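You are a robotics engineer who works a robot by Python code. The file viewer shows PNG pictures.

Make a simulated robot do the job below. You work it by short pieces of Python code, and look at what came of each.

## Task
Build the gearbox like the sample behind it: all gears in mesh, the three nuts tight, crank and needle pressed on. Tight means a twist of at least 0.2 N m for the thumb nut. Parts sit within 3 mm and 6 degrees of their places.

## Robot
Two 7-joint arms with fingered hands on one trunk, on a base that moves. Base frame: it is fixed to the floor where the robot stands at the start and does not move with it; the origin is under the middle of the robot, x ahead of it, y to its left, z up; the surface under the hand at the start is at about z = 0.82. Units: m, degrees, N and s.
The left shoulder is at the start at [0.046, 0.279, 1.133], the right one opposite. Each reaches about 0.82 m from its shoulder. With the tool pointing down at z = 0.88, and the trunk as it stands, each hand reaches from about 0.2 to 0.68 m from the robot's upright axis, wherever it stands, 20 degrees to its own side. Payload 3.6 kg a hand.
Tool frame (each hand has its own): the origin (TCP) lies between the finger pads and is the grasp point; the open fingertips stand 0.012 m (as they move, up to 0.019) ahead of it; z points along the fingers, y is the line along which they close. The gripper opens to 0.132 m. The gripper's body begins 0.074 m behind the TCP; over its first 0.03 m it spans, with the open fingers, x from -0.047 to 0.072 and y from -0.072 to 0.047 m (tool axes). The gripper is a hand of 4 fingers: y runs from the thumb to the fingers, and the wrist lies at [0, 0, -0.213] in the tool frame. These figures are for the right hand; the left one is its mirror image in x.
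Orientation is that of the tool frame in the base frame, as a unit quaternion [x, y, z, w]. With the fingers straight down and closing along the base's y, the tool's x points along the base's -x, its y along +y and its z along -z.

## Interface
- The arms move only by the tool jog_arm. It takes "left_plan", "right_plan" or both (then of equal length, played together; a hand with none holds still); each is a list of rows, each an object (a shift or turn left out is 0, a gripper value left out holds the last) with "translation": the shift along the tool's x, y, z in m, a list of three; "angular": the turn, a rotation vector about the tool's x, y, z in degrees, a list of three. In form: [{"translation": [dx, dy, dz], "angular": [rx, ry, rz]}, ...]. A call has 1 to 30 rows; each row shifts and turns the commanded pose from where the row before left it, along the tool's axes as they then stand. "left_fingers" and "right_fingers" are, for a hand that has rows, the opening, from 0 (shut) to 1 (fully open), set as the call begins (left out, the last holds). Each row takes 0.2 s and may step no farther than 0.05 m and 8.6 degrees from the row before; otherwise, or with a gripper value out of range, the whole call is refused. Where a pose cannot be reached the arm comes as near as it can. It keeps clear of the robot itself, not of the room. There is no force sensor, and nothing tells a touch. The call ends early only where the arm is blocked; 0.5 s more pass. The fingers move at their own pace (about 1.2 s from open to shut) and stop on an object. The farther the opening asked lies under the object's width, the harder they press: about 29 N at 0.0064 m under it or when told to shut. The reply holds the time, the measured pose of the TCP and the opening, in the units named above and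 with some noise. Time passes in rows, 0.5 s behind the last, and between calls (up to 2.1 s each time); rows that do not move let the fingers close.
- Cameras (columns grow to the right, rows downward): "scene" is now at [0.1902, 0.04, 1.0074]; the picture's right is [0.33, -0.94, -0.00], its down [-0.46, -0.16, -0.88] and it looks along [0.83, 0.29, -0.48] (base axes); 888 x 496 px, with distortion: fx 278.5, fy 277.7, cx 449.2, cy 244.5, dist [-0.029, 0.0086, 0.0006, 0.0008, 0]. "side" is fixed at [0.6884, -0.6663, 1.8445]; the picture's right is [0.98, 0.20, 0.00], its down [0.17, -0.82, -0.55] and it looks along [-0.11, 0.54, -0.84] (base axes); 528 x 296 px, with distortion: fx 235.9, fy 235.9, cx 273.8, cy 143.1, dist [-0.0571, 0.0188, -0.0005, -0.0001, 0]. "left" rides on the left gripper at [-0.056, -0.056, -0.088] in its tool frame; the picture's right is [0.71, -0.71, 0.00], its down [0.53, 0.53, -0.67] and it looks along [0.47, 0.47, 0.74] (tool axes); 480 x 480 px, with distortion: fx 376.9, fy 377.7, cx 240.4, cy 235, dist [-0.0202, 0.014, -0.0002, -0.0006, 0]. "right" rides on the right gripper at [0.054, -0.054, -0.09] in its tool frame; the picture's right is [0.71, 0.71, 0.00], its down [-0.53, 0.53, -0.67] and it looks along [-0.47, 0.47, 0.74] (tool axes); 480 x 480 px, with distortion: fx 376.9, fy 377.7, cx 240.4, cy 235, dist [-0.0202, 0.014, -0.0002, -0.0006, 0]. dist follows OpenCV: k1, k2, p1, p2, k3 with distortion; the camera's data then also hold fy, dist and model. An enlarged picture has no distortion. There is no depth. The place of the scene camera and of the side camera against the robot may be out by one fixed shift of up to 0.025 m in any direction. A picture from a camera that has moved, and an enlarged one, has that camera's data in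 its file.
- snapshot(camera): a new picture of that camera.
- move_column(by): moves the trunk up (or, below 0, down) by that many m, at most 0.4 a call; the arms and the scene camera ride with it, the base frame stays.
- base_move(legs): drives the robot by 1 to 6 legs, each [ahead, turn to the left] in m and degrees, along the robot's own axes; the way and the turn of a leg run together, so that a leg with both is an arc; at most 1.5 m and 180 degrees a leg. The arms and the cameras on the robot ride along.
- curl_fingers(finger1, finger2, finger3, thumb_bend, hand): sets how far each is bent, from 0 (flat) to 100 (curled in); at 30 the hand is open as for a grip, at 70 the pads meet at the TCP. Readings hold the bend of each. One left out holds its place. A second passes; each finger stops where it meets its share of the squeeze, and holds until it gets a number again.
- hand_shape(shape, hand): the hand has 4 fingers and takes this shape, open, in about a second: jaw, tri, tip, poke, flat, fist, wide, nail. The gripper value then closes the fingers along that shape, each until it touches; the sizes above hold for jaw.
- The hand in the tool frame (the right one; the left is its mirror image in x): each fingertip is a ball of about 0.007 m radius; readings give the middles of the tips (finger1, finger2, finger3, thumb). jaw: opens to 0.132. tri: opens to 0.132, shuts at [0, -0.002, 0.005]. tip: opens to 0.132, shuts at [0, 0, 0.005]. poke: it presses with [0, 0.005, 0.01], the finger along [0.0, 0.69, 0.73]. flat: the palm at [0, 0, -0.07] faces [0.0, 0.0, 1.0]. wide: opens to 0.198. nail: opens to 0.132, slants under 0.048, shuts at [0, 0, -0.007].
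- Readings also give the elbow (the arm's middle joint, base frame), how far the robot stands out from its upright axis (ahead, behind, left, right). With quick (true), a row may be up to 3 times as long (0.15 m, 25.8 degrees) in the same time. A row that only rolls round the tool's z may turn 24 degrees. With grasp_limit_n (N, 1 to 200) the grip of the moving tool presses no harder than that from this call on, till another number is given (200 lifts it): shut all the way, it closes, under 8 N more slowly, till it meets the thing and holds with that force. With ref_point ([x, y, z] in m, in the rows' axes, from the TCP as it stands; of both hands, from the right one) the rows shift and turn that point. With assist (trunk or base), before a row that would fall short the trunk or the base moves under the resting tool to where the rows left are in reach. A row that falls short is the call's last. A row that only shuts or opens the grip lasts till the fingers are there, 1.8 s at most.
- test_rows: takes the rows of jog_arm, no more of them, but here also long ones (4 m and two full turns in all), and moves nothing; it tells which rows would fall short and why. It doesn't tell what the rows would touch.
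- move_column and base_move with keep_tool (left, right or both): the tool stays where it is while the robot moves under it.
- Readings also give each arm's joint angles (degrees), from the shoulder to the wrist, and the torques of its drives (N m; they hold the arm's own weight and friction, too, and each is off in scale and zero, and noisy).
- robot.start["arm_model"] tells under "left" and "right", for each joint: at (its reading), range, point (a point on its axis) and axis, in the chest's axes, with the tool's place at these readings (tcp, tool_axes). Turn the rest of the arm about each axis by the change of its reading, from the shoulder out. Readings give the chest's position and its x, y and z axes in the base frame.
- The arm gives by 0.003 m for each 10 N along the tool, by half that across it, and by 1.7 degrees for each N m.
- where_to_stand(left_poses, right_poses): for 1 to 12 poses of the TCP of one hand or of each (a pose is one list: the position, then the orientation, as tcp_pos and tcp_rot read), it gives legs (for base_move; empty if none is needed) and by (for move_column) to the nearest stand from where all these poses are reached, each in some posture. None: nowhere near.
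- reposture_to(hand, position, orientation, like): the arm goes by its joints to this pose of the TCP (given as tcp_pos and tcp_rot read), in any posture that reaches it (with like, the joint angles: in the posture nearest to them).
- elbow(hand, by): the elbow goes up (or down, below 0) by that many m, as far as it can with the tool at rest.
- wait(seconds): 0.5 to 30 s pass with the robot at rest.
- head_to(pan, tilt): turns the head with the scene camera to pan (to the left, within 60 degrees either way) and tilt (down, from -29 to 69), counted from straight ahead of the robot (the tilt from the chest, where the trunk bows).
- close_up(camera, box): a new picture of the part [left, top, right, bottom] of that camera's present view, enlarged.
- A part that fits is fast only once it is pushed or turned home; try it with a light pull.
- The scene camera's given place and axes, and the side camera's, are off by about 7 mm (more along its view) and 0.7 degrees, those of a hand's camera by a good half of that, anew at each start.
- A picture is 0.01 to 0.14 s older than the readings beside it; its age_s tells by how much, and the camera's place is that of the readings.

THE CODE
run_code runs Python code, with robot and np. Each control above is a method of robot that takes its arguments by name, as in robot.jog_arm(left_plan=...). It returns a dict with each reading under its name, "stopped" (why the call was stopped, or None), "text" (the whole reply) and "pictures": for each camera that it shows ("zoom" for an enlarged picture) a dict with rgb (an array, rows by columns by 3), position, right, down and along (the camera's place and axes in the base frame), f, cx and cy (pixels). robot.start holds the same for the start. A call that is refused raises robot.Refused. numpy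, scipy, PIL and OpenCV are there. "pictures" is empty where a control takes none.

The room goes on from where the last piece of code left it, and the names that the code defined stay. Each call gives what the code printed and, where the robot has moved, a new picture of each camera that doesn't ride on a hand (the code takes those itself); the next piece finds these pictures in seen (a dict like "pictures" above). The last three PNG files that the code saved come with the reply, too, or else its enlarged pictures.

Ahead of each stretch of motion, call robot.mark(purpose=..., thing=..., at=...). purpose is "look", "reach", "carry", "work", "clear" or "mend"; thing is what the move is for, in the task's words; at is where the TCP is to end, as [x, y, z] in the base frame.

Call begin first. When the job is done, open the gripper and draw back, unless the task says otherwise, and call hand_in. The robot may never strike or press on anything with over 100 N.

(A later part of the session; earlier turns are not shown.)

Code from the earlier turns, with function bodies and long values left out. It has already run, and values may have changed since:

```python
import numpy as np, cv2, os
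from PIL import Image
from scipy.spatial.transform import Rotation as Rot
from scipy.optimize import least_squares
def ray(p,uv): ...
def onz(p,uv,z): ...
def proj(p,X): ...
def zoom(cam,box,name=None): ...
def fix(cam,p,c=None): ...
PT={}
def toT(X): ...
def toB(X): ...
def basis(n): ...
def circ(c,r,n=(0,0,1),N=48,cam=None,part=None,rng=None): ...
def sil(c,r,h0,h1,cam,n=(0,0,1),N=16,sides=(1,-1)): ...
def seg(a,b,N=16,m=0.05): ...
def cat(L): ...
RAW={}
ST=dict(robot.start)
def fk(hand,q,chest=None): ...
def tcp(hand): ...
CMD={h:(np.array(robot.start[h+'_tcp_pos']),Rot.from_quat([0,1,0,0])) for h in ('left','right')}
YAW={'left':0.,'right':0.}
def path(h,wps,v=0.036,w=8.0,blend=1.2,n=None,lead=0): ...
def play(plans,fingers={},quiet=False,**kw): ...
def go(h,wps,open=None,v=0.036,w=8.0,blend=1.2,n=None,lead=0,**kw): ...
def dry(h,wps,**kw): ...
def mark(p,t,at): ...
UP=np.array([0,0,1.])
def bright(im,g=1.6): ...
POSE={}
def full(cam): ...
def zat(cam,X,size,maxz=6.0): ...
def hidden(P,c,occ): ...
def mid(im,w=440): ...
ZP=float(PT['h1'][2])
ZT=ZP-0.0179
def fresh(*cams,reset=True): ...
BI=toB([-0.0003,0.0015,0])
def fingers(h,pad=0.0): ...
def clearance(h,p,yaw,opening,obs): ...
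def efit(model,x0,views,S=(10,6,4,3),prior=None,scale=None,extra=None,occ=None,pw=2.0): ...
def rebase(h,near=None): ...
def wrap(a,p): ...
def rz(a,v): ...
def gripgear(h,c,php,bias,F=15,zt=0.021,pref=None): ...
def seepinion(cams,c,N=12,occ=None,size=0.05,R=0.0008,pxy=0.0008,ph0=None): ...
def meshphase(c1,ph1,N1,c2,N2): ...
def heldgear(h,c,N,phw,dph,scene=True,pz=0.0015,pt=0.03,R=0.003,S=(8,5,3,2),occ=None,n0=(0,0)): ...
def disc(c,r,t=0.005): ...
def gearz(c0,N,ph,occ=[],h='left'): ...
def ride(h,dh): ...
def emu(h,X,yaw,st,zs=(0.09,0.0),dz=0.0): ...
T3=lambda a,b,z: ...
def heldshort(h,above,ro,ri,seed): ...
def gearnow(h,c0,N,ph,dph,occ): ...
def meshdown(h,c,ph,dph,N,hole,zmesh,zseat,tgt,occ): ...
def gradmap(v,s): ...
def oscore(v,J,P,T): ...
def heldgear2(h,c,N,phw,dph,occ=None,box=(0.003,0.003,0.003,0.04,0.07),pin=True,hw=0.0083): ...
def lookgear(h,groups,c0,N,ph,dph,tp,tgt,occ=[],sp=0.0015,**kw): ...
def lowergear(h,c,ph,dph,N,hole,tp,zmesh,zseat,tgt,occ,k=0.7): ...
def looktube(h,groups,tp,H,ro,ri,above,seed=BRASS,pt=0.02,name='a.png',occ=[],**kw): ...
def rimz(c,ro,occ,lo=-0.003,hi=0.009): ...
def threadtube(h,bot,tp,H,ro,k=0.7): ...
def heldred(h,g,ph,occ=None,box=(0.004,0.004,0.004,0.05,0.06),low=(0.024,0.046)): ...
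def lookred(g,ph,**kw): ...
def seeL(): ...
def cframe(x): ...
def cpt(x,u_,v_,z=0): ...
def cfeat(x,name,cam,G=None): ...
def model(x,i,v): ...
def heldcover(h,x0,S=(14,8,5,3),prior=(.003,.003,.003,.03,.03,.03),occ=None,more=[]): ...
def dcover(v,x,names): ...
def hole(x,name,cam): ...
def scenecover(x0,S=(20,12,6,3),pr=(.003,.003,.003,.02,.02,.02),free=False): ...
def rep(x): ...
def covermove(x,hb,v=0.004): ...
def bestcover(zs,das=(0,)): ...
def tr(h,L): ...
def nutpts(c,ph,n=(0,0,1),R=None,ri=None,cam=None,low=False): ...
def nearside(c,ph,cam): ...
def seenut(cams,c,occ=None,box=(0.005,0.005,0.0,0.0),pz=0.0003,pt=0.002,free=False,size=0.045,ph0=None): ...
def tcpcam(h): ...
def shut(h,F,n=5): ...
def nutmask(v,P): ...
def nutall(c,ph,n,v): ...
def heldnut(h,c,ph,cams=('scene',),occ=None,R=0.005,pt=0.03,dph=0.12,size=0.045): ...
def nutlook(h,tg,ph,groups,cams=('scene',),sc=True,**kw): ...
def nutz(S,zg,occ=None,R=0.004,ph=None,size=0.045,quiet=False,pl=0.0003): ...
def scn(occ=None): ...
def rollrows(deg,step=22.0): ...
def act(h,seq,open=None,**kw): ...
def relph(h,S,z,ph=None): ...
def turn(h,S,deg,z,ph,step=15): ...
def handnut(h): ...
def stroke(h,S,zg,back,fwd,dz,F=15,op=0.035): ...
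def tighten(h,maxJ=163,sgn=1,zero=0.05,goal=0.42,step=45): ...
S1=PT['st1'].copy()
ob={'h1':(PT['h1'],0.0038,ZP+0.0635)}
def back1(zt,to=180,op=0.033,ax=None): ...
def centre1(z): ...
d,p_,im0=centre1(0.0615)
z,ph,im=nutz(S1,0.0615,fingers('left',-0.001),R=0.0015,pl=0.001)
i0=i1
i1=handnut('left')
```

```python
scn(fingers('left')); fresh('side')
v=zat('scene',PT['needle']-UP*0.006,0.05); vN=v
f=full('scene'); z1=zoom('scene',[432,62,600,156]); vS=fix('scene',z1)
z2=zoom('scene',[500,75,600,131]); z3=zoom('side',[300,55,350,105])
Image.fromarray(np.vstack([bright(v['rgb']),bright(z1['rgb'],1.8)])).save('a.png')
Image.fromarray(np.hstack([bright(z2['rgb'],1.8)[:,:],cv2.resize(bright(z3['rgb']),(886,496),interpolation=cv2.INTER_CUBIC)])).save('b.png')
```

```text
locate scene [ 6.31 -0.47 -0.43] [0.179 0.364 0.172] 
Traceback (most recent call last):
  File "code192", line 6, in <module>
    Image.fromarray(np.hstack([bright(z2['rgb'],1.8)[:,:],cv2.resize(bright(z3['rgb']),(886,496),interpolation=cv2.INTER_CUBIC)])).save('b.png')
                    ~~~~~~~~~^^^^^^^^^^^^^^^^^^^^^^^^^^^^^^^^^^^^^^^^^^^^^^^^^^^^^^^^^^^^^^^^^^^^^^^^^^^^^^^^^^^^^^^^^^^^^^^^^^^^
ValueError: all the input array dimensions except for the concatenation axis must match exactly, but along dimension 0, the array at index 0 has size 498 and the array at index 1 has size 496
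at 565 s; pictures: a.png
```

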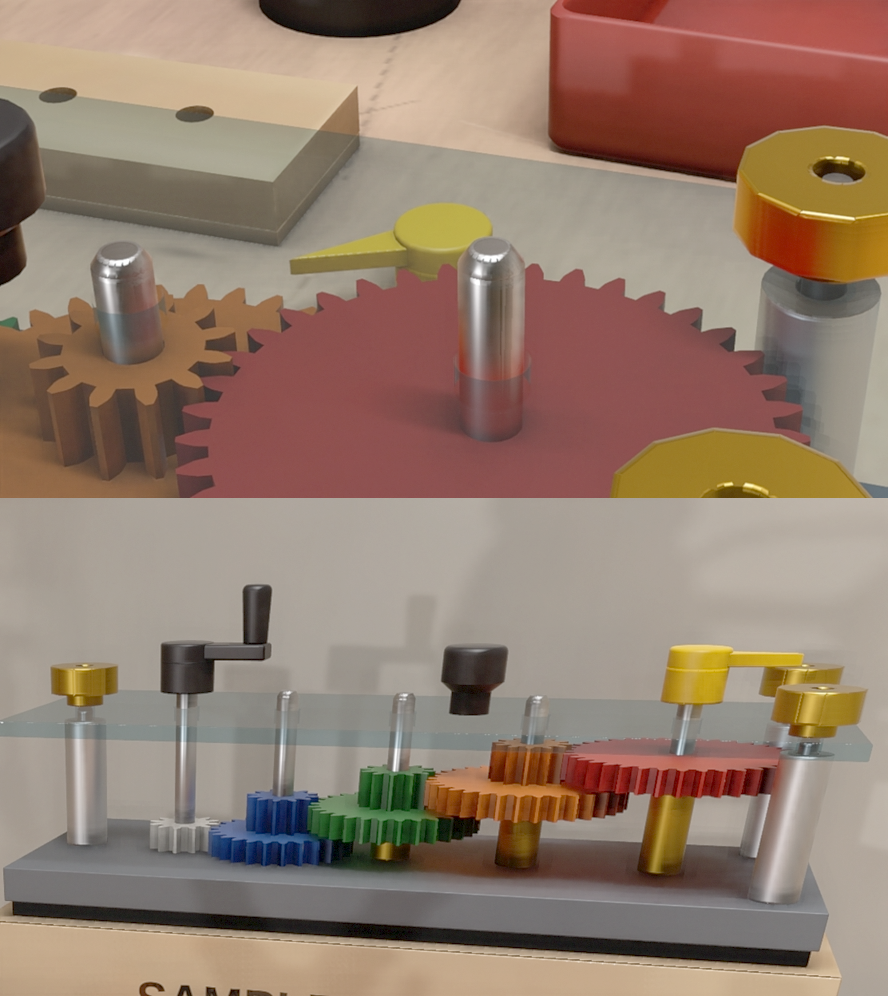

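```python
hn=onz(vN,(443,224),ZT+0.015); tp=onz(vN,(291,259),ZT+0.014)
print(toT(hn),toT(tp),np.linalg.norm((tp-hn)[:2]),np.degrees(np.arctan2(*toT(tp-hn)[1::-1])))
print('r',np.linalg.norm(onz(vN,(394,224),ZT+0.015)-onz(vN,(492,228),ZT+0.015))/2)
# sample: locate it by its known parts
pts={'st1':((84,664-498+0),(0.143,0,0.0615)),'h2':((287,692-498),(0.065,0,0.055)),'h3':((403,694-498),(0.023,0,0.055)),'h4':((536,697-498),(-0.023,0,0.055)),'st2':((821,689-498),(-0.109,0.036,0.0615)),'cNL':((5,873-498),(0.159,0.052,0)),'cNR':((828,914-498),(-0.125,0.052,0)),'knob':((474,648-498),(0,0,0.070))}
s=least_squares(lambda x:np.concatenate([proj(vS,cpt(np.r_[x,0,0],*P))-uv for uv,P in pts.values()]),np.r_[toB([0.87,0.1,0.9]),np.radians(111.8)],x_scale=[1e-3]*3+[.01]); xS=np.r_[s.x,0,0]
print(s.fun.round(1),toT(xS[:3]),np.degrees(xS[3])-21.83)
o,u,v_,n=cframe(xS)
def onplane(uv,vv=0):
    d=ray(vS,uv)[0]; X=vS['position']+d*((o+v_*vv-vS['position'])@v_)/(d@v_); return (np.array([(X-o)@u,(X-o)@n])*1000).round(1)
for k,uv in dict(ntop=(700,650),nL=(668,655),nR=(731,655),ntip_t=(803,655),ntip_b=(802,665),nbotL=(662,695),nbotR=(725,699),ctop=(187,644),cL=(161,648),cR=(213,648),cbotL=(161,689),cbotR=(213,690),htop=(257,587),hL=(243,592),hR=(271,592),armt=(271,646),armb=(270,658)).items(): print(k,onplane((uv[0],uv[1]-498)))
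```

```text
[0.5421 0.1386 0.8348] [0.5222 0.1634 0.8338] 0.031748153223382494 128.6995233992155
r 0.009888335366299274
[-0.7  5.3  0.3  0.4  0.7  0.4  1.  -0.3 -0.7  1.6 -2.4 -4.3  0.5 -1.8  1.2 -1.2] [0.8398 0.0951 0.8899] 90.45025899453675
ntop [-73.4  69.6]
nL [-63.6  68.1]
nR [-83.3  68.3]
ntip_t [-105.4   68.5]
ntip_b [-105.8   65.6]
nbotL [-64.   56.2]
nbotR [-84.3  55.3]
ctop [103.   70.1]
cL [112.8  68.7]
cR [93.2 68.9]
cbotL [112.7  55.4]
cbotR [92.8 55.3]
htop [77.9 87.9]
hL [82.8 86.3]
hR [72.7 86.3]
armt [71.8 69.7]
armb [72.  65.9]
at 565 s; pictures: none, as the robot has not moved
```

```python
print('rack bottom near corner',toT(onz(vN,(278,245),ZT)),'far',toT(onz(vN,(359,148),ZT)))
for hgt in (0.012,0.014,0.016,0.018): print(hgt,toT(onz(vN,(275,181),ZT+hgt)),toT(onz(vN,(358,86),ZT+hgt)))
print('tray',toT(onz(vN,(556,152),ZT)),toT(onz(vN,(735,181),ZT)),[toT(onz(vN,(552,8),ZT+h_)).round(3) for h_ in (0.03,0.035,0.04)])
xs,ims=bestcover((0,)); XCOV=xs
print('cover far edge',toT(cpt(xs,-0.03,-0.052)))
```

```text
rack bottom near corner [0.5484 0.1785 0.8198] far [0.596  0.178  0.8198]
0.012 [0.5546 0.1809 0.8318] [0.6043 0.1808 0.8318]
0.014 [0.5512 0.1792 0.8338] [0.6003 0.1791 0.8338]
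0.016 [0.5477 0.1776 0.8358] [0.5963 0.1775 0.8358]
0.018 [0.5443 0.176  0.8378] [0.5923 0.1759 0.8378]
tray [0.607  0.1325 0.8198] [0.6045 0.0898 0.8198] [array([0.621, 0.138, 0.85 ]), array([0.609, 0.135, 0.855]), array([0.597, 0.131, 0.86 ])]
scene [(150, 354, 0.21), (115, 318, 0.39), (45, 120, 0.13), (36, 90, 0.5)] [-0.125   0.1587  0.0519]
 foot [0.4287 0.1662 0.8857] head 89.67 lean u,v 0.24 0.20
  hole-post (a,b, bottom over plate): {'st1': [1.6, -0.5, 43.6], 'h1': [1.1, -0.7, 43.4], 'h4': [0.5, -0.7, 42.9], 'h5': [0.3, -0.7, 42.6], 'st2': [0.5, -0.4, 42.6], 'st3': [0.5, -0.6, 42.4]}
cover far edge [0.4805 0.1359 0.8854]
at 565 s; pictures: 2200_zoom.png, 2201_zoom.png, 2202_zoom.png
```

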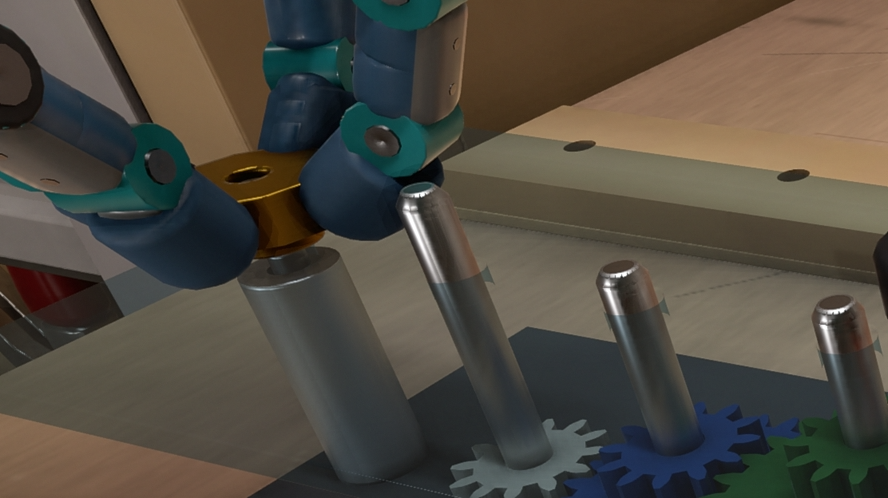

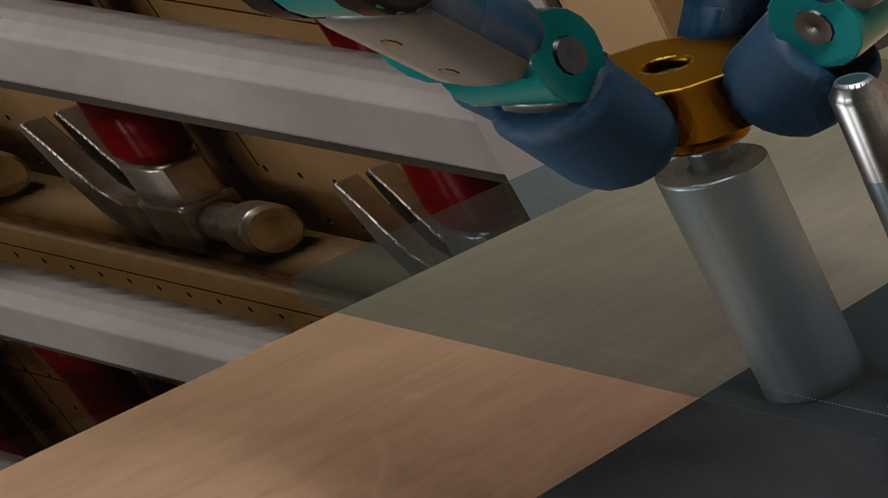

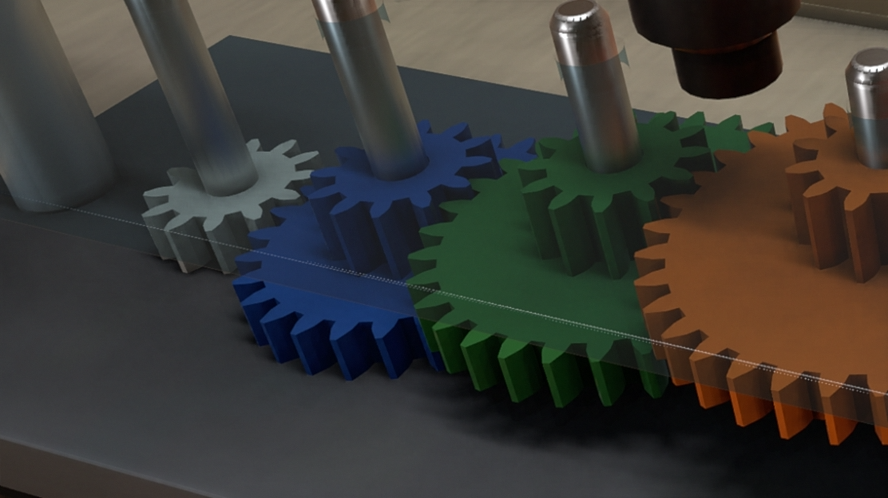

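```python
p0=CMD['left'][0].copy(); XN=toB([0.5417,0.1384,ZT+0.015])
mark('clear','thumb nut',p0+UP*0.025)
wps=[(p0+UP*0.024,None,None,0.012),(toB([0.48,0.24,0.945]),-15,(0,0),0.03),(toB([0.54,0.142,0.925]),22.5,None,0.028),(np.r_[XN[:2],0.868],None,None,0.016)]
print(dry('left',wps))
P=path('left',wps,lead=3); k=next(i for i,s in enumerate(P) if s[2]>p0[2]+0.02)
play({'left':P[:k+1]},{'left':0.031/0.132},quiet=True)
mark('reach','needle',XN+UP*0.003)
wps=wps[1:]
go('left',wps,open=0.028)
fresh('left')
v=zat('left',XN+toB([-0.006,0.008,0]),0.075)
Image.fromarray(np.hstack([RAW['left']['rgb'],bright(v['rgb'])])).save('a.png')
```

```text
every row is in reach
left t 571.7 T [0.5417 0.1384 0.868 ] yaw 22.5 err mm [ 0.8 -1.8 -1.3] deg [-0.18  0.31 -0.35] w 0.0269 q [77.6, 52.9, -76.4, 107.1, -93.7, 82.1, -11.7]
at 572 s; pictures: scene, side, a.png
```

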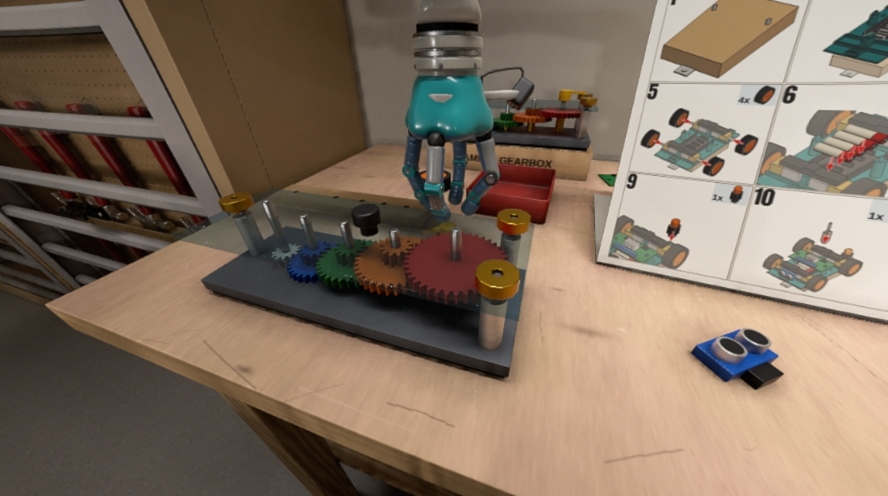

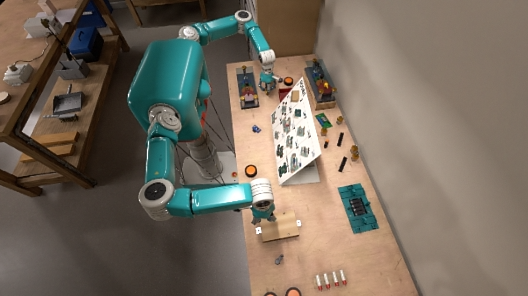

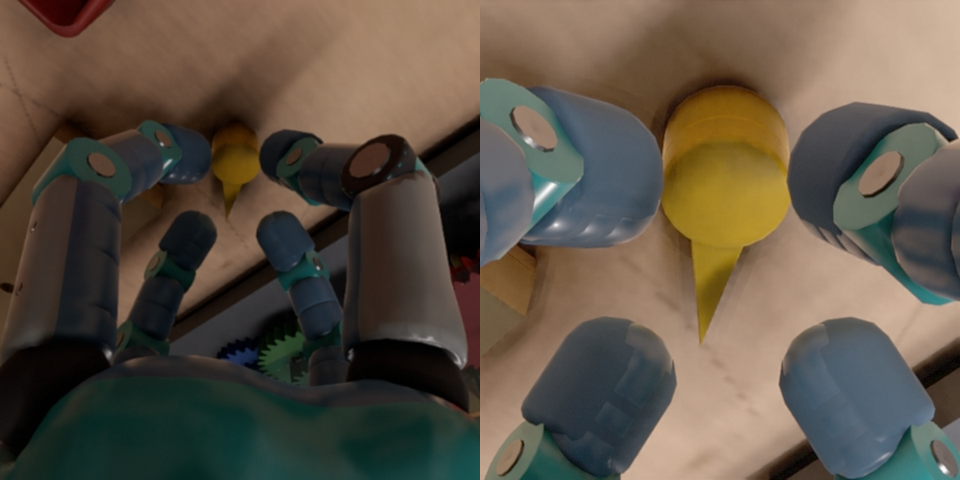

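```python
src='''
def needlepts(c,az,n,v,hub=True):
    """c: middle of the hub's top"""
    e1,e2,n=basis(n); u=np.cos(az)*e1+np.sin(az)*e2; w=np.cross(n,u); z=c-n*0.0015
    L=[circ(c-n*0.0005,0.0098,n,N=48,cam=v,part='far',rng=85),sil(c,0.01,-0.0015,-0.014,v,n,N=10),circ(c-n*0.0147,0.0099,n,N=48,cam=v,part='near',rng=80)]
    for s in (1,-1):
        out=w*s; low=0.003 if (np.array(v['position'])-c)@out>0.0 else 0
        L.append(seg(z+u*0.012+w*s*NW*(0.020/0.022)-n*low,z+u*0.032-n*low,14,0.08))
    return cat(L)
NW=0.004
def seeneedle(cams,c,az,occ=None,pz=0.0003,pt=0.002,S=(14,8,5,3),size=0.06,n0=UP):
    c=np.array(c,float); views=[zat(k,c+0.006*np.array([np.cos(az),np.sin(az),-1]),size if k!='scene' else size*0.7) for k in cams]
    def model(x,i,v):
        n=np.array([x[4],x[5],1.]); return needlepts(c+x[:3],az+x[3],n/np.linalg.norm(n),v)
    x,q,ims=efit(model,np.r_[0,0,0,0,n0[:2]],views,S=S,prior=[.003,.003,pz,.1,pt,pt],occ=occ,scale=[1e-3]*3+[.05,.02,.02])
    n=np.array([x[4],x[5],1.]); n/=np.linalg.norm(n); t=c+x[:3]
    print('needle',q,'T',toT(t).round(4),'over plate %.2f'%((t[2]-ZP)*1000),'az T %.1f'%(np.degrees(az+x[3])-21.83),'lean',np.degrees(toT(n))[:2].round(2))
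    return t,az+x[3],n,[mid(i,600)[:480] for i in ims]
'''
open('lib26.py','w').write(src); exec(src)
c0=onz(v,(246,195),ZT+0.015); print(toT(c0),toT(onz(v,(222,345),ZT+0.0135)),np.linalg.norm(onz(v,(212,242),ZT+0.0135)-onz(v,(262,247),ZT+0.0135)))
t,az,n,ims=seeneedle(['left'],c0,np.radians(150.5),occ=fingers('left',0.0005))
print(toT(t-tcp('left')[0])*1000,toT(t-tcpcam('left'))*1000)
print('rack corner',toT(onz(v,(49,315),ZT+0.0155)),toT(onz(v,(55,262),ZT)))
Image.fromarray(ims[0]).save('a.png')
```

```text
[0.5408 0.1398 0.8348] [0.522  0.1648 0.8333] 0.00800147320041618
needle [(65, 96, 0.57)] T [0.5408 0.1399 0.835 ] over plate -2.73 az T 126.1 lean [ 0. -0.]
[ -0.9447   3.4565 -31.7064] [ -1.121    2.5765 -32.8141]
rack corner [0.5479 0.1792 0.8353] [0.5487 0.1803 0.8198]
at 572 s; pictures: a.png
```

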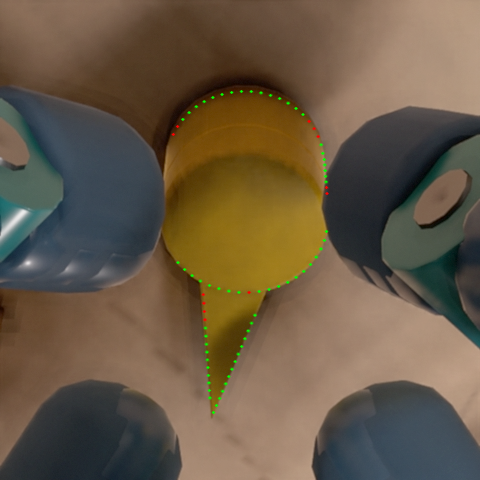

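```python
bias=Rot.from_euler('z',20-66.8,degrees=True).apply(BI)*0.6
pT=(tcp('left')[0]+tcpcam('left'))/2; d=np.r_[t[:2],ZT+0.018]-bias-pT; p0=CMD['left'][0].copy(); print(toT(d)*1000)
go('left',[(p0+d*[1,1,0.35],19.5,None,0.009),(p0+d,None,None,0.007)]); print(ST['left_joint torques'])
shut('left',22)
fresh('left')
t,az,n,ims=seeneedle(['left'],t,az,occ=fingers('left',0.0005))
print(toT(t-tcp('left')[0])*1000,toT(t-tcpcam('left'))*1000)
Image.fromarray(np.hstack([bright(RAW['left']['rgb']),ims[0]])).save('a.png')
```

```text
[ -1.5657   2.2692 -29.428 ]
left t 573.3 T [0.5401 0.1407 0.8386] yaw 19.5 err mm [-0.2 -2.9 -1.8] deg [ 0.19  0.26 -0.39] w 0.0269 q [74.9, 51.7, -78.2, 106.4, -97.2, 79.7, -14.4]
[13.11, 5.26, 4.96, 0.84, -0.13, -0.08, 0.02]
t 575.0 w 0.016 [[-0.0125, -0.0001, 0.0048], [0.0006, 0.0146, 0.0047], [0.0132, -0.0006, 0.0031], [0.0, -0.0127, 0.0041]]
needle [(25, 96, 0.42)] T [0.5403 0.1394 0.835 ] over plate -2.75 az T 125.7 lean [ 0.   -0.01]
[ 1.4368  1.4269 -2.2257] [ 1.017   1.31   -1.0689]
at 575 s; pictures: scene, side, a.png
```

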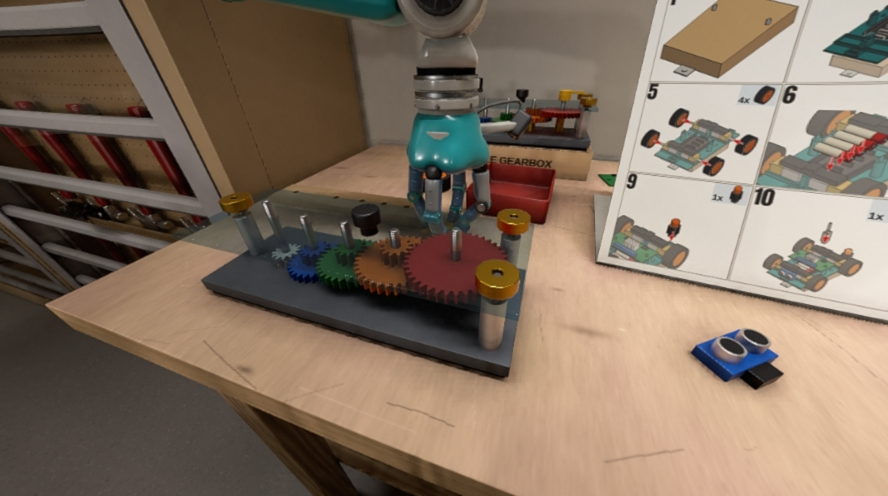

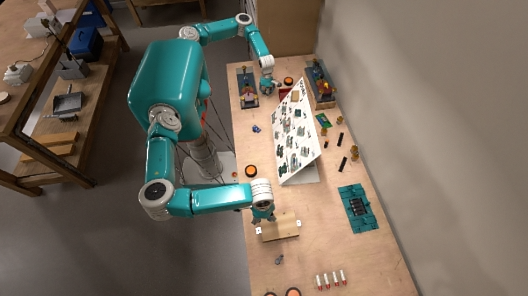

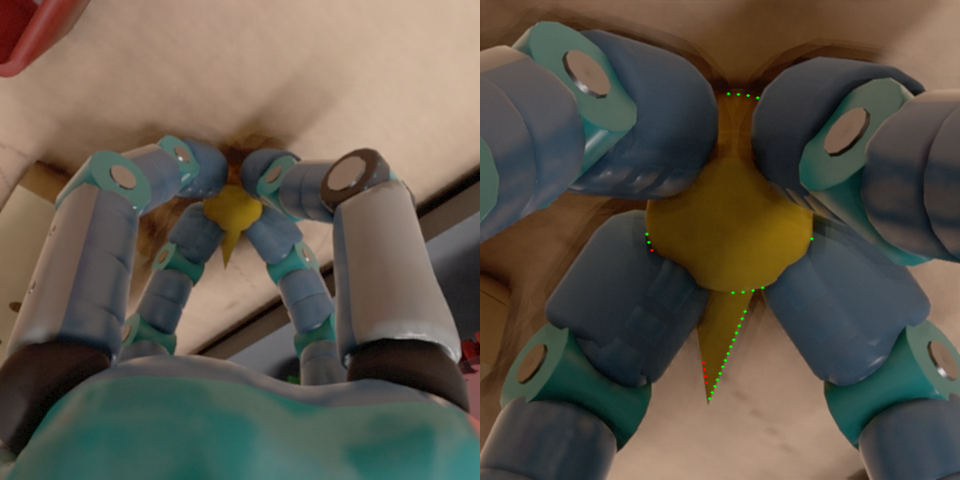

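```python
H5=PT['h5']+UP*0.064; p0=CMD['left'][0].copy(); dy=270-(np.degrees(az)-21.83); y0=YAW['left']
mark('carry','needle',H5+UP*0.009)
wps=[(p0+UP*0.03,None,None,0.012),(p0+UP*0.085,y0+8,None,0.022),(toB([0.47,0.11,0.94]),y0+dy*0.7,None,0.03),(H5+UP*0.0255+toB([0.0005,0.001,0]),y0+dy,None,0.012)]
print(dry('left',wps))
go('left',wps)
print(ST['left_fingertips'])
fresh('left'); scn(fingers('left'))
tg=tcp('left')[0]-UP*0.002
v1=zat('scene',tg-UP*0.018,0.06); v2=zat('left',tg-UP*0.015,0.075)
Image.fromarray(np.hstack([bright(v1['rgb'])[:480],bright(v2['rgb'])])).save('a.png')
```

```text
every row is in reach
left t 580.5 T [0.4285 0.0949 0.9272] yaw 163.8 err mm [ 0.  -0.4 -1.6] deg [-0.05  0.47 -0.52] w 0.0149 q [85.6, 49.6, -74.8, 127.2, -88.4, 85.5, 154.7]
[[-0.0125, -0.0001, 0.0048], [0.0003, 0.0136, 0.0046], [0.0132, -0.0006, 0.0031], [0.0004, -0.0119, 0.0054]]
locate scene [ 6.43 -0.58 -0.5 ] [0.207 0.397 0.154]
at 580 s; pictures: scene, side, a.png
```

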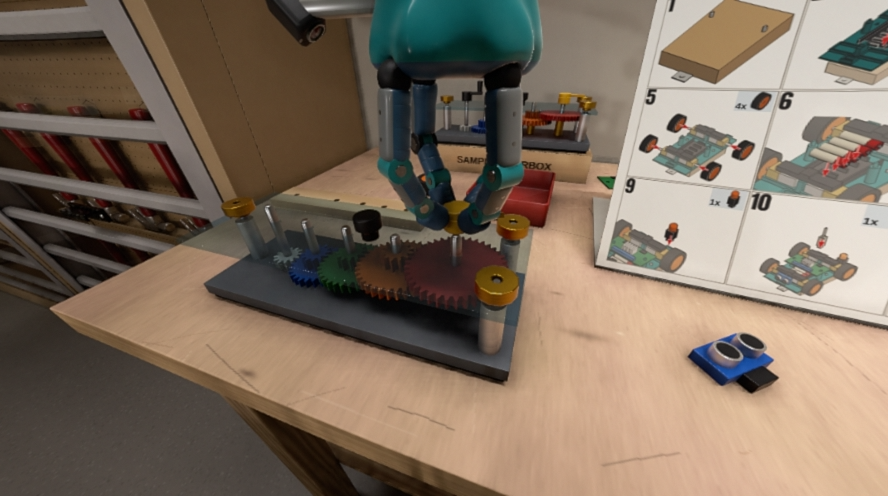

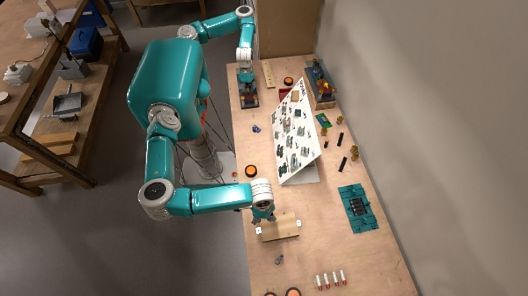

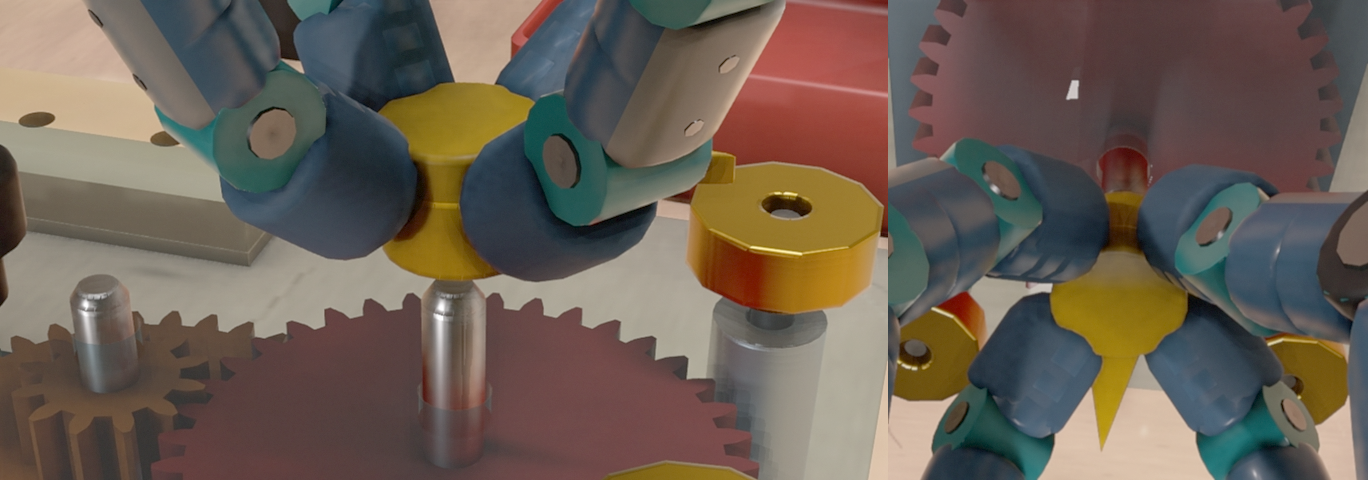

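```python
src='''
def lateral(cam,X):
    d=np.array(X)-POSE[cam][0]; d[2]=0; d/=np.linalg.norm(d); return d,np.cross(UP,d)
def shaftside(cam,top,lo,hi,occ,size=0.04,S=(20,10,5,3)):
    """sideways place of the standing shaft in this camera (top: its model top; lo,hi: depths under the top that show)"""
    d,e=lateral(cam,top); v=zat(cam,top-UP*(lo+hi)/2,size)
    x,q,ims=efit(lambda x,i,v:sil(top+e*x[0],0.004,-lo,-hi,v,N=20),[0.],[v],S=S,occ=occ)
    return x[0],q,ims[0]
def hubfit(cam,c,az,pts,occ,n0=UP,pd=0.0003,pt=0.01,S=(16,9,5,3),size=0.055):
    """hub in one camera: sideways, up, turn and leans free; depth held"""
    d,e=lateral(cam,c); v=zat(cam,c-UP*0.007+0.005*np.array([np.cos(az),np.sin(az),0]),size)
    def model(x,i,v):
        n=np.array(n0)+e*x[4]+d*x[5]; return pts(c+e*x[0]+UP*x[1]+d*x[2],az+x[3],n/np.linalg.norm(n),v)
    x,q,ims=efit(model,np.zeros(6),[v],S=S,prior=[.004,.004,pd,.1,pt,pt],occ=occ,scale=[1e-3]*3+[.05,.02,.02])
    n=np.array(n0)+e*x[4]+d*x[5]
    return c+e*x[0]+UP*x[1]+d*x[2],az+x[3],n/np.linalg.norm(n),q,ims[0]
def overshaft(h,top,c,az,pts,hs=(0.012,0.03),ss=(0.002,0.013),it=2):
    F=fingers(h,-0.0008); occ=F+[(c-UP*0.009,c-UP*0.004,0.0098)]
    s1,q1,i1=shaftside('scene',top,*ss,occ); s2,q2,i2=shaftside(h,top,*hs,occ)
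    e1=lateral('scene',top)[1]; e2=lateral(h,top)[1]; M=np.array([e1[:2],e2[:2]]); n=UP; cs=c.copy(); ch=c.copy()
    for k in range(it):
        S=(16,9,5,3) if k==0 else (6,4,3)
        cs,a1,n1,q3,i3=hubfit('scene',cs,az,pts,F,S=S,size=0.04,pt=0.03); ch,a2,n2,q4,i4=hubfit(h,ch,az,pts,F,S=S,pt=0.01)
        off=np.linalg.solve(M,[(cs-top)@e1-s1,(ch-top)@e2-s2]); az=a2
        d1=lateral('scene',top)[0]; want=(top[:2]+off)@d1[:2]; r=cs-POSE['scene'][0]; cs=cs+r*(want-cs@d1)/(r@d1)
    print('shaft side %.2f %.2f'%(s1*1000,s2*1000),q1,q2,q3,q4)
    print(' hub top off (a,b)',(toT([*off,0])*1000)[:2].round(2),'over plate %.2f (hand %.2f)'%((cs[2]-ZP)*1000,(ch[2]-ZP)*1000),'az T %.1f (scene %.1f)'%(np.degrees(a2)-21.83,np.degrees(a1)-21.83),'lean scene',np.degrees(toT(n1))[:2].round(1),'hand',np.degrees(toT(n2))[:2].round(1))
    Image.fromarray(np.hstack([cv2.resize(mid(i,500)[:480],(400,400)) for i in (i1,i3,i2,i4)])).save('a.png')
    return np.r_[off,0],cs[2]-ZP,az,n1,n2
'''
open('lib27.py','w').write(src); exec(src)
off,zt,az,n1,n2=overshaft('left',H5,tg,np.radians(291.83),needlepts)
```

```text
shaft side -0.57 -0.35 [(36, 40, 0.12)] [(35, 40, 0.43)] [(19, 96, 0.36)] [(32, 96, 0.68)]
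 hub top off (a,b) [-0.2  -1.12] over plate 84.91 (hand 87.94) az T 270.3 (scene 271.1) lean scene [-0.3  0.9] hand [0.  0.1]
at 580 s; pictures: a.png
```

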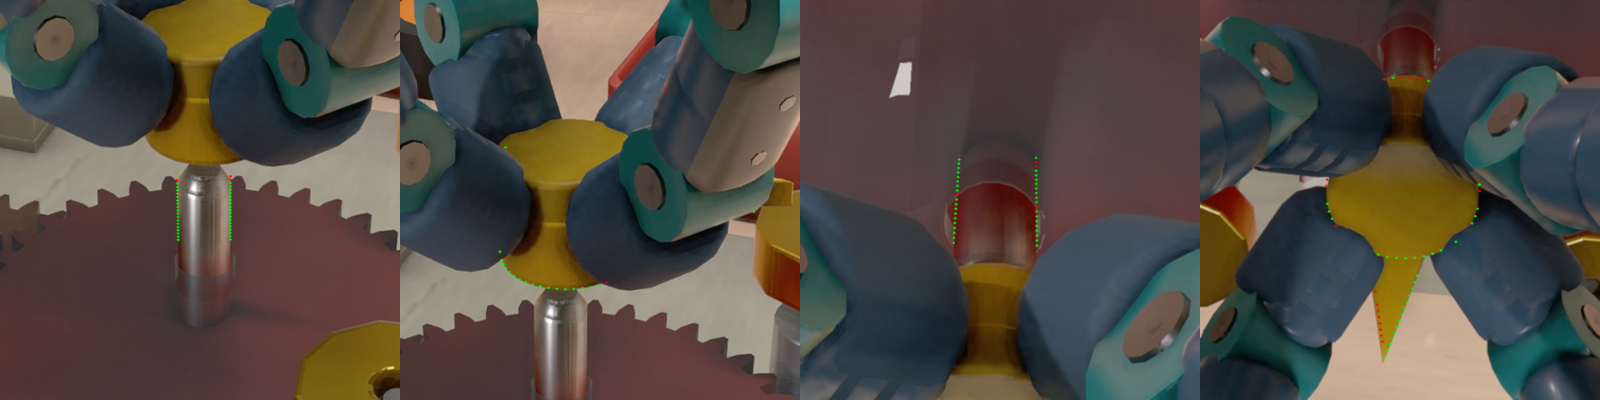

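```python
p0=CMD['left'][0].copy(); d=-off*0.9
go('left',[(p0+d-UP*0.0015,None,None,0.002),(p0+d-UP*0.004,None,None,0.002)])
fresh('left'); scn(fingers('left'))
def needlepts2(c,az,n,v):
    P,T=needlepts(c,az,n,v); return cat([(P,T),circ(c-n*0.0006,0.0099,n,N=32,cam=v,part='near',rng=40),circ(c-n*0.006,0.01,n,N=32,cam=v,part='near',rng=30)]) if v.get('cam')=='scene' else (P,T)
off,zt,az,n1,n2=overshaft('left',H5,np.r_[H5[:2],ZP+0.081],az,needlepts2,hs=(0.014,0.03),ss=(0.004,0.014))
```

```text
left t 581.8 T [0.4287 0.0959 0.9232] yaw 163.8 err mm [-1.1 -1.5 -0.7] deg [-0.05  0.47 -0.63] w 0.0148 q [85.1, 49.7, -75.1, 127.3, -88.9, 85.3, 154.5]
locate scene [ 6.37 -0.48 -0.46] [0.195 0.398 0.15 ] 
shaft side -0.56 -1.12 [(40, 40, 0.1)] [(30, 40, 0.51)] [(20, 128, 1.32)] [(29, 96, 0.16)]
 hub top off (a,b) [-0.34 -0.22] over plate 82.05 (hand 82.85) az T 270.4 (scene 269.4) lean scene [1.8 0.1] hand [0.  0.1]
at 582 s; pictures: scene, side, a.png
```

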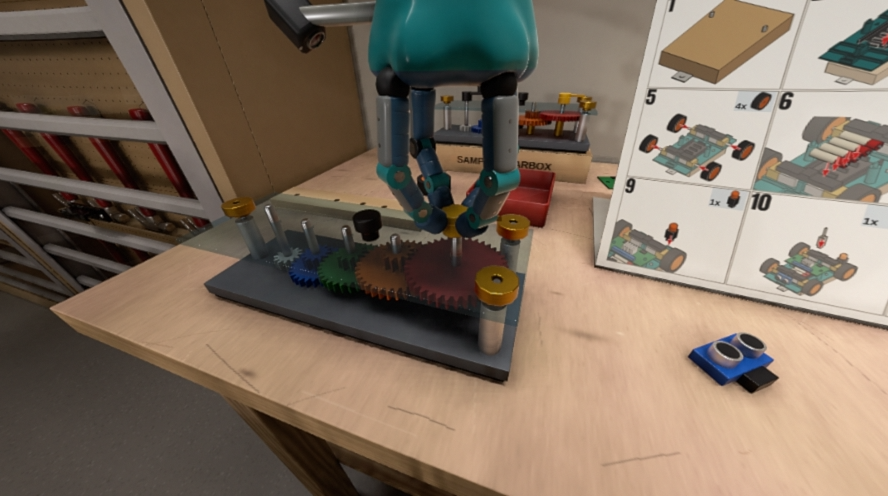

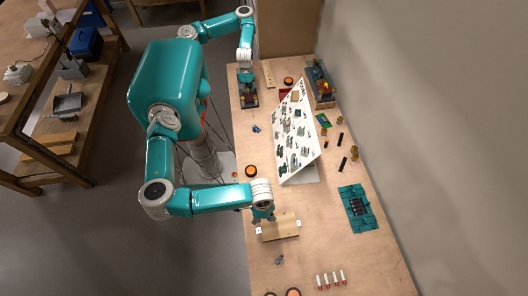

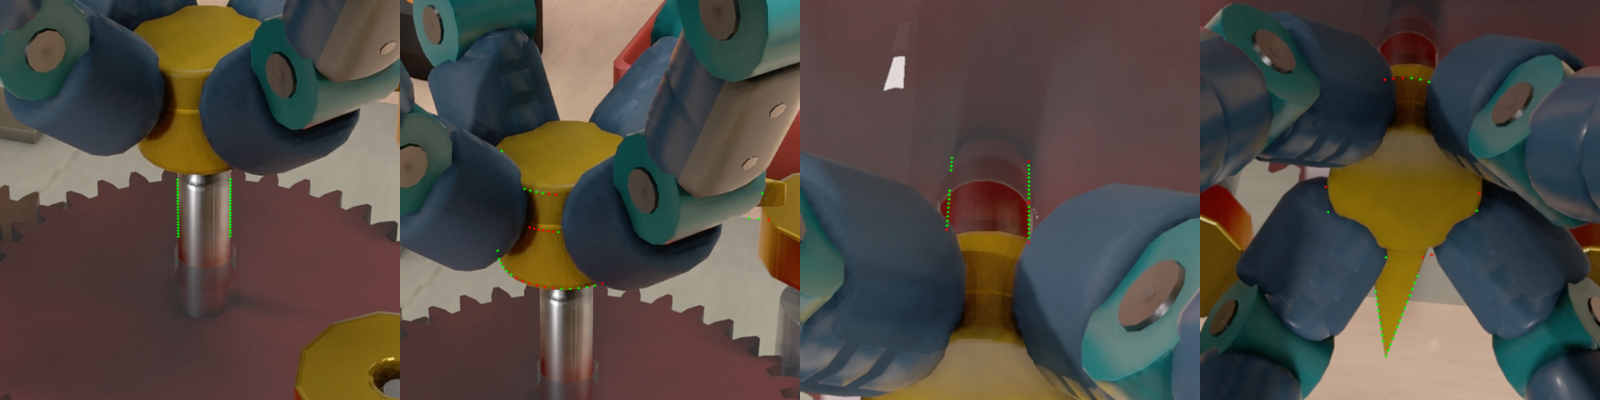

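```python
p0=CMD['left'][0].copy(); d=-off*0.6
mark('work','needle',p0-UP*0.012)
go('left',[(p0+d-UP*0.001,None,None,0.001),(p0+d-UP*0.012,None,None,0.0018)],blend=0.6); print(ST['left_joint torques'],ST['left_fingertips'])
def hubz(top,zg,az,pts,occ,R=0.006,size=0.04):
    c=np.r_[top[:2],ZP+zg]; v=zat('scene',c-UP*0.009,size); J=gradmap(v,1.8); d,e=lateral('scene',c); B=[]
    P0,T0=pts(c,az,UP,v); k=~hidden(P0,v['position'],occ)
    for dz in np.arange(-R,R,0.0002):
        for s in (-0.001,-0.0005,0,0.0005): B.append((oscore(v,J,P0[k]+UP*dz+e*s,T0[k]),dz,s))
    _,dz,s=max(B); c=c+UP*dz+e*s
    x,q,ims=efit(lambda x,i,v:pts(c+UP*x[0]+e*x[1],az,UP,v),[0,0],[v],S=(4,3),prior=[.001,.0005],occ=occ)
    print('hub top %.2f side %.2f'%((c[2]+x[0]-ZP)*1000,(s+x[1])*1000),q); return c[2]+x[0]-ZP,ims[0]
def hubonly(c,az,n,v): return cat([circ(c-n*0.0005,0.0098,n,N=64,cam=v,part='far',rng=85),sil(c,0.01,-0.0015,-0.014,v,n,N=10),circ(c-n*0.0147,0.0099,n,N=64,cam=v,part='near',rng=80)])
scn(fingers('left')); z,im=hubz(H5,0.073,az,hubonly,fingers('left',-0.002))
Image.fromarray(np.hstack([im[:480],handnut('left')])).save('a.png')
```

```text
left t 584.1 T [0.4289 0.0961 0.9112] yaw 163.8 err mm [-0.7 -2.2 -0.3] deg [-0.05  0.47 -0.52] w 0.0147 q [84.0, 48.9, -76.2, 127.2, -90.9, 84.7, 155.0]
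[12.35, 3.57, 4.42, 0.25, -0.08, 0.01, 0.0] [[-0.0125, -0.0001, 0.0048], [0.0003, 0.0136, 0.0046], [0.0132, -0.0006, 0.0031], [0.0004, -0.0119, 0.0054]]
locate scene [ 6.34 -0.58 -0.6 ] [0.213 0.398 0.15 ] 
hub top 70.01 side -1.01 [(18, 84, 0.44)]
at 584 s; pictures: scene, side, a.png
```

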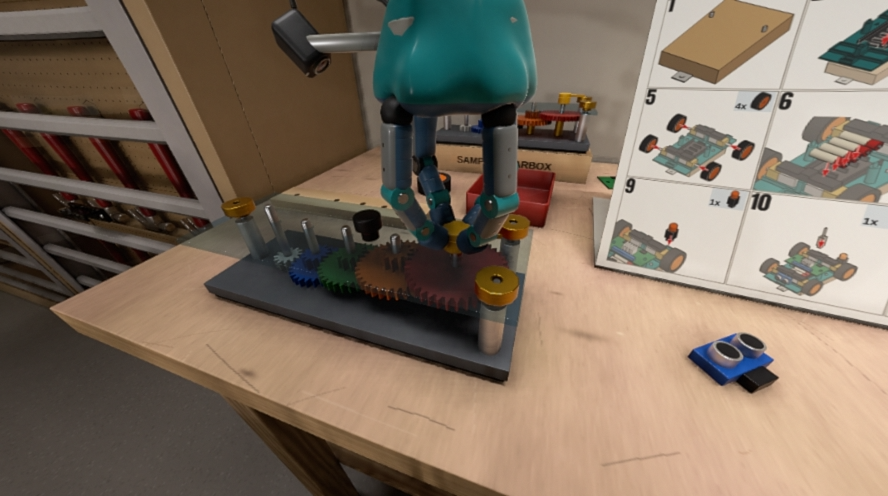

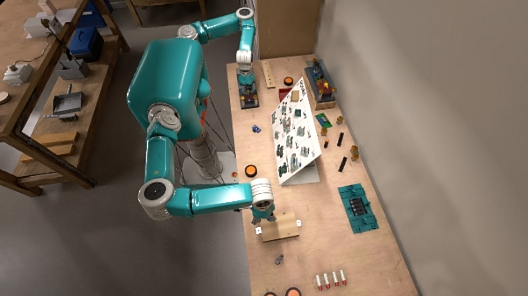

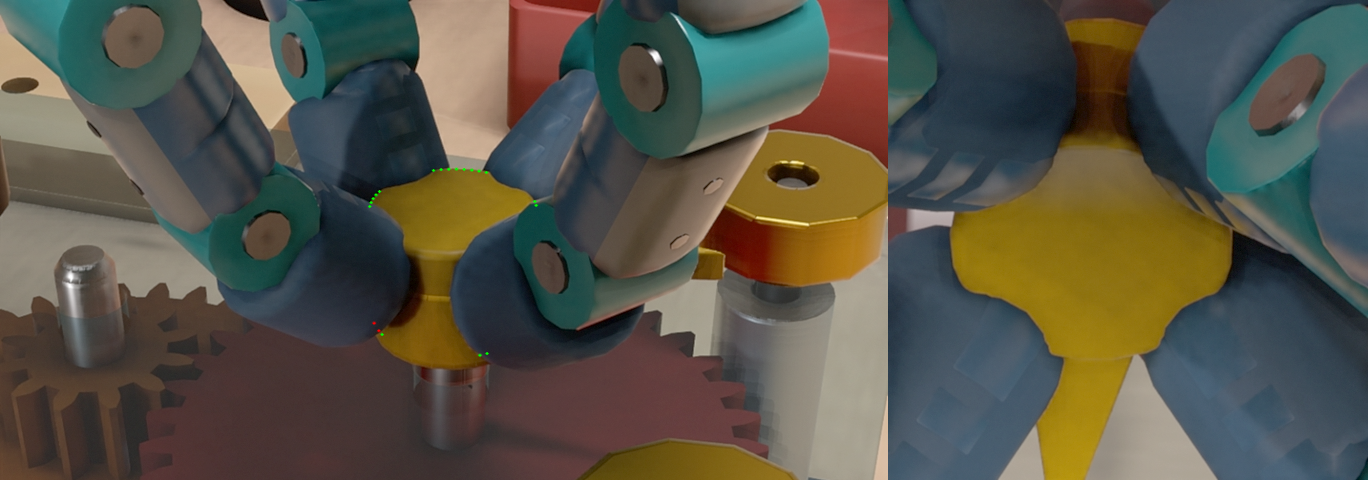

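```python
def gearview(): return bright(zat('scene',PT['h5']+UP*0.052+toB([-0.01,0,0]),0.055)['rgb'])
g0=gearview(); tq0=np.array(ST['left_joint torques'])
def force(h,tq0):
    q=np.array(ST[h+'_joint angles']); P,Rt,pts,ax=fk(h,q); Jv=np.cross(ax,P-pts); dt=np.array(ST[h+'_joint torques'])-tq0
    w=np.array([1,1,1,1,0.6,0.6,0.1]); F=np.linalg.lstsq(Jv*w[:,None],dt*w,rcond=None)[0]; return toT(F).round(1)
act('left',[('z',-0.007,5),('hold',1)])
print('force on the needle',force('left',tq0),ST['left_fingertips'])
scn(fingers('left')); z,im=hubz(H5,0.070,az,hubonly,fingers('left',-0.002),R=0.003); g1=gearview()
Image.fromarray(np.vstack([g0,g1])).save('b.png')
Image.fromarray(np.hstack([im[:480],handnut('left')])).save('a.png')
```

```text
t 585.8 yaw 164 J7 154.7 tq [9.57, 2.84, 2.06, -0.34, -0.32, -0.24, 0.0] w 0.0156 err [-0.1 -2.2  3.9] [ 0.   0.3 -0.5]
force on the needle [  1.4  -1.7 -10.7] [[-0.0123, -0.0004, 0.0043], [-0.0001, 0.0137, 0.003], [0.0132, -0.0006, 0.0031], [0.0001, -0.0114, 0.0039]]
locate scene [ 6.49 -0.51 -0.48] [0.199 0.402 0.161] 
hub top 67.73 side -0.48 [(17, 84, 0.88)]
at 586 s; pictures: scene, side, b.png, a.png
```

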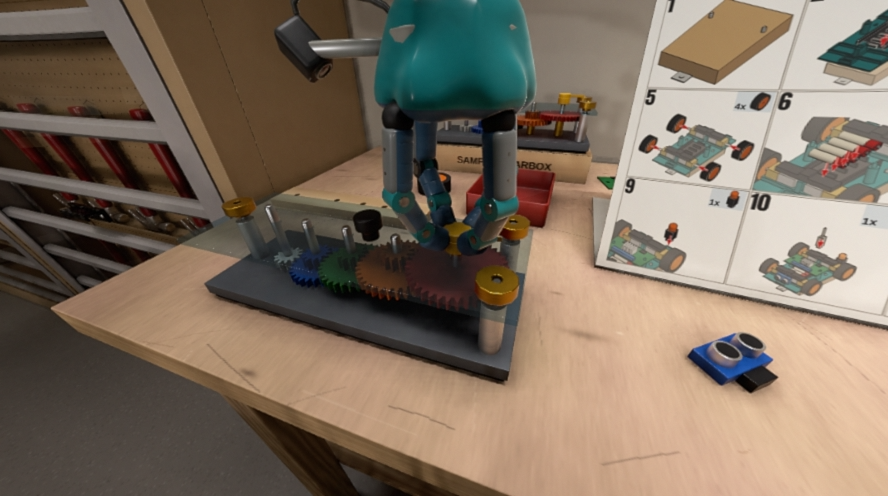

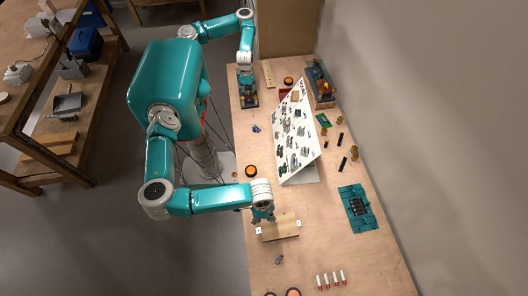

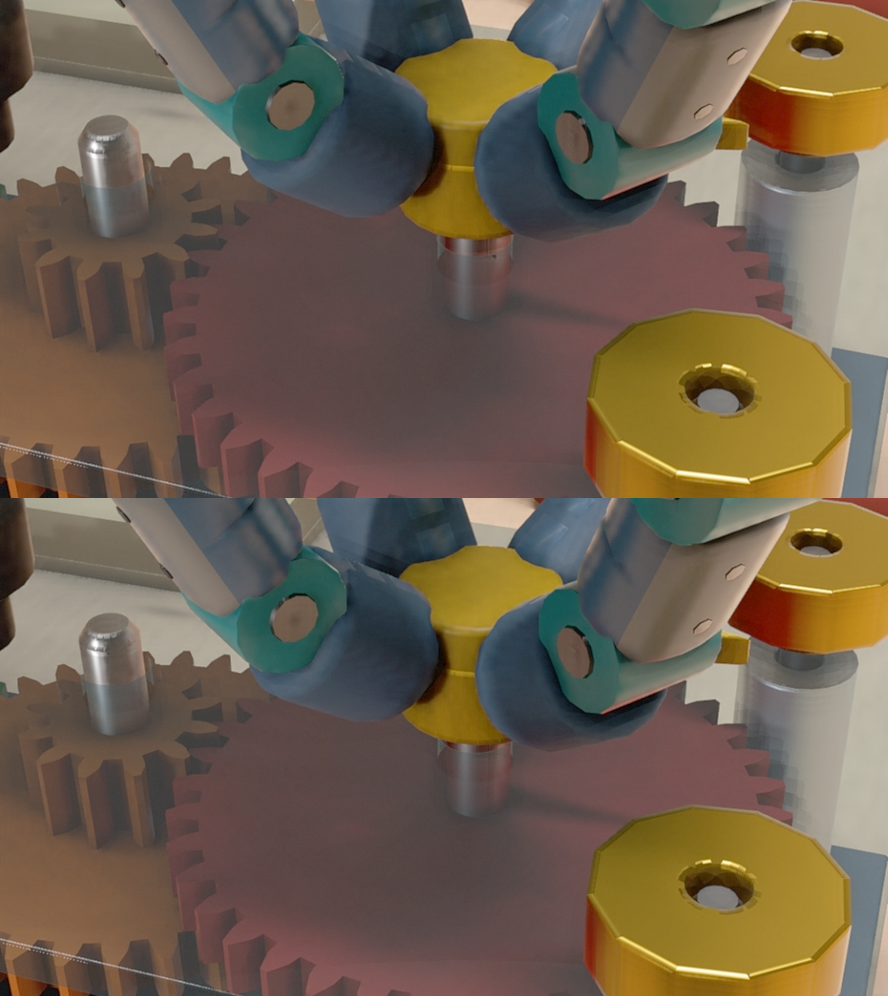

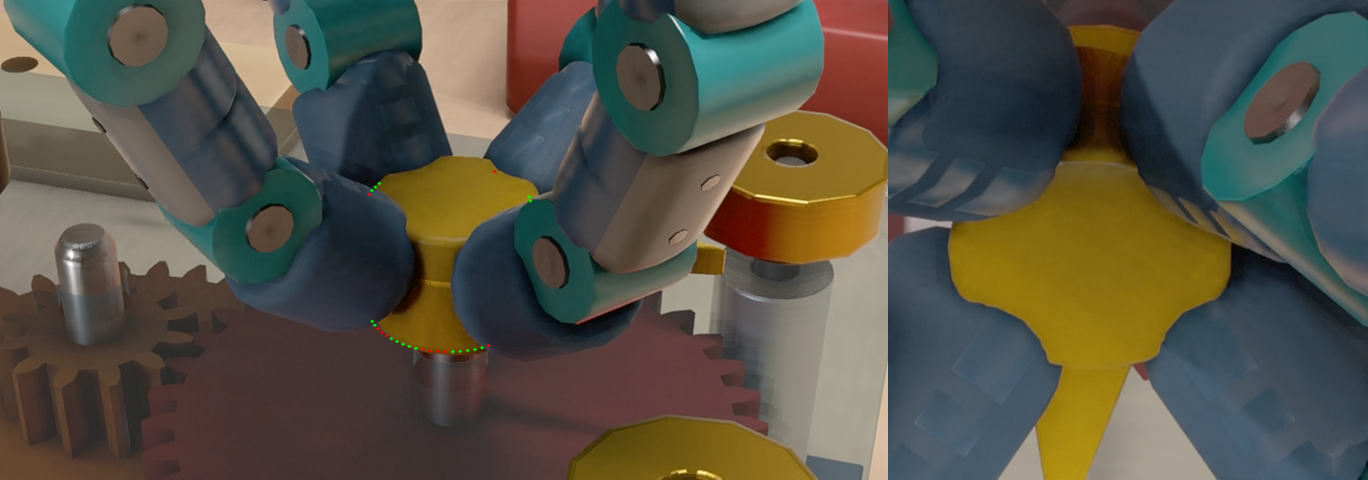

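```python
act('left',[('z',-0.006,4),('hold',1)])
print('force on the needle',force('left',tq0),ST['left_fingertips'])
scn(fingers('left')); z,im=hubz(H5,0.0685,az,hubonly,fingers('left',-0.002),R=0.003); g2=gearview()
Image.fromarray(np.vstack([g1,g2])).save('b.png')
```

```text
t 586.9 yaw 164 J7 154.7 tq [5.26, 2.14, -1.02, 0.16, -0.44, -0.82, 0.05] w 0.016 err [-0.  -1.4  8.8] [-0.  -0.1 -0.6]
force on the needle [  0.1  -1.5 -22.9] [[-0.0123, -0.0004, 0.0043], [-0.0001, 0.0137, 0.003], [0.0132, -0.0006, 0.0031], [0.0001, -0.0114, 0.0039]]
locate scene [ 6.6  -0.39 -0.58] [0.203 0.428 0.156] 
hub top 68.38 side -1.11 [(20, 84, 1.0)]
at 587 s; pictures: scene, side, b.png
```

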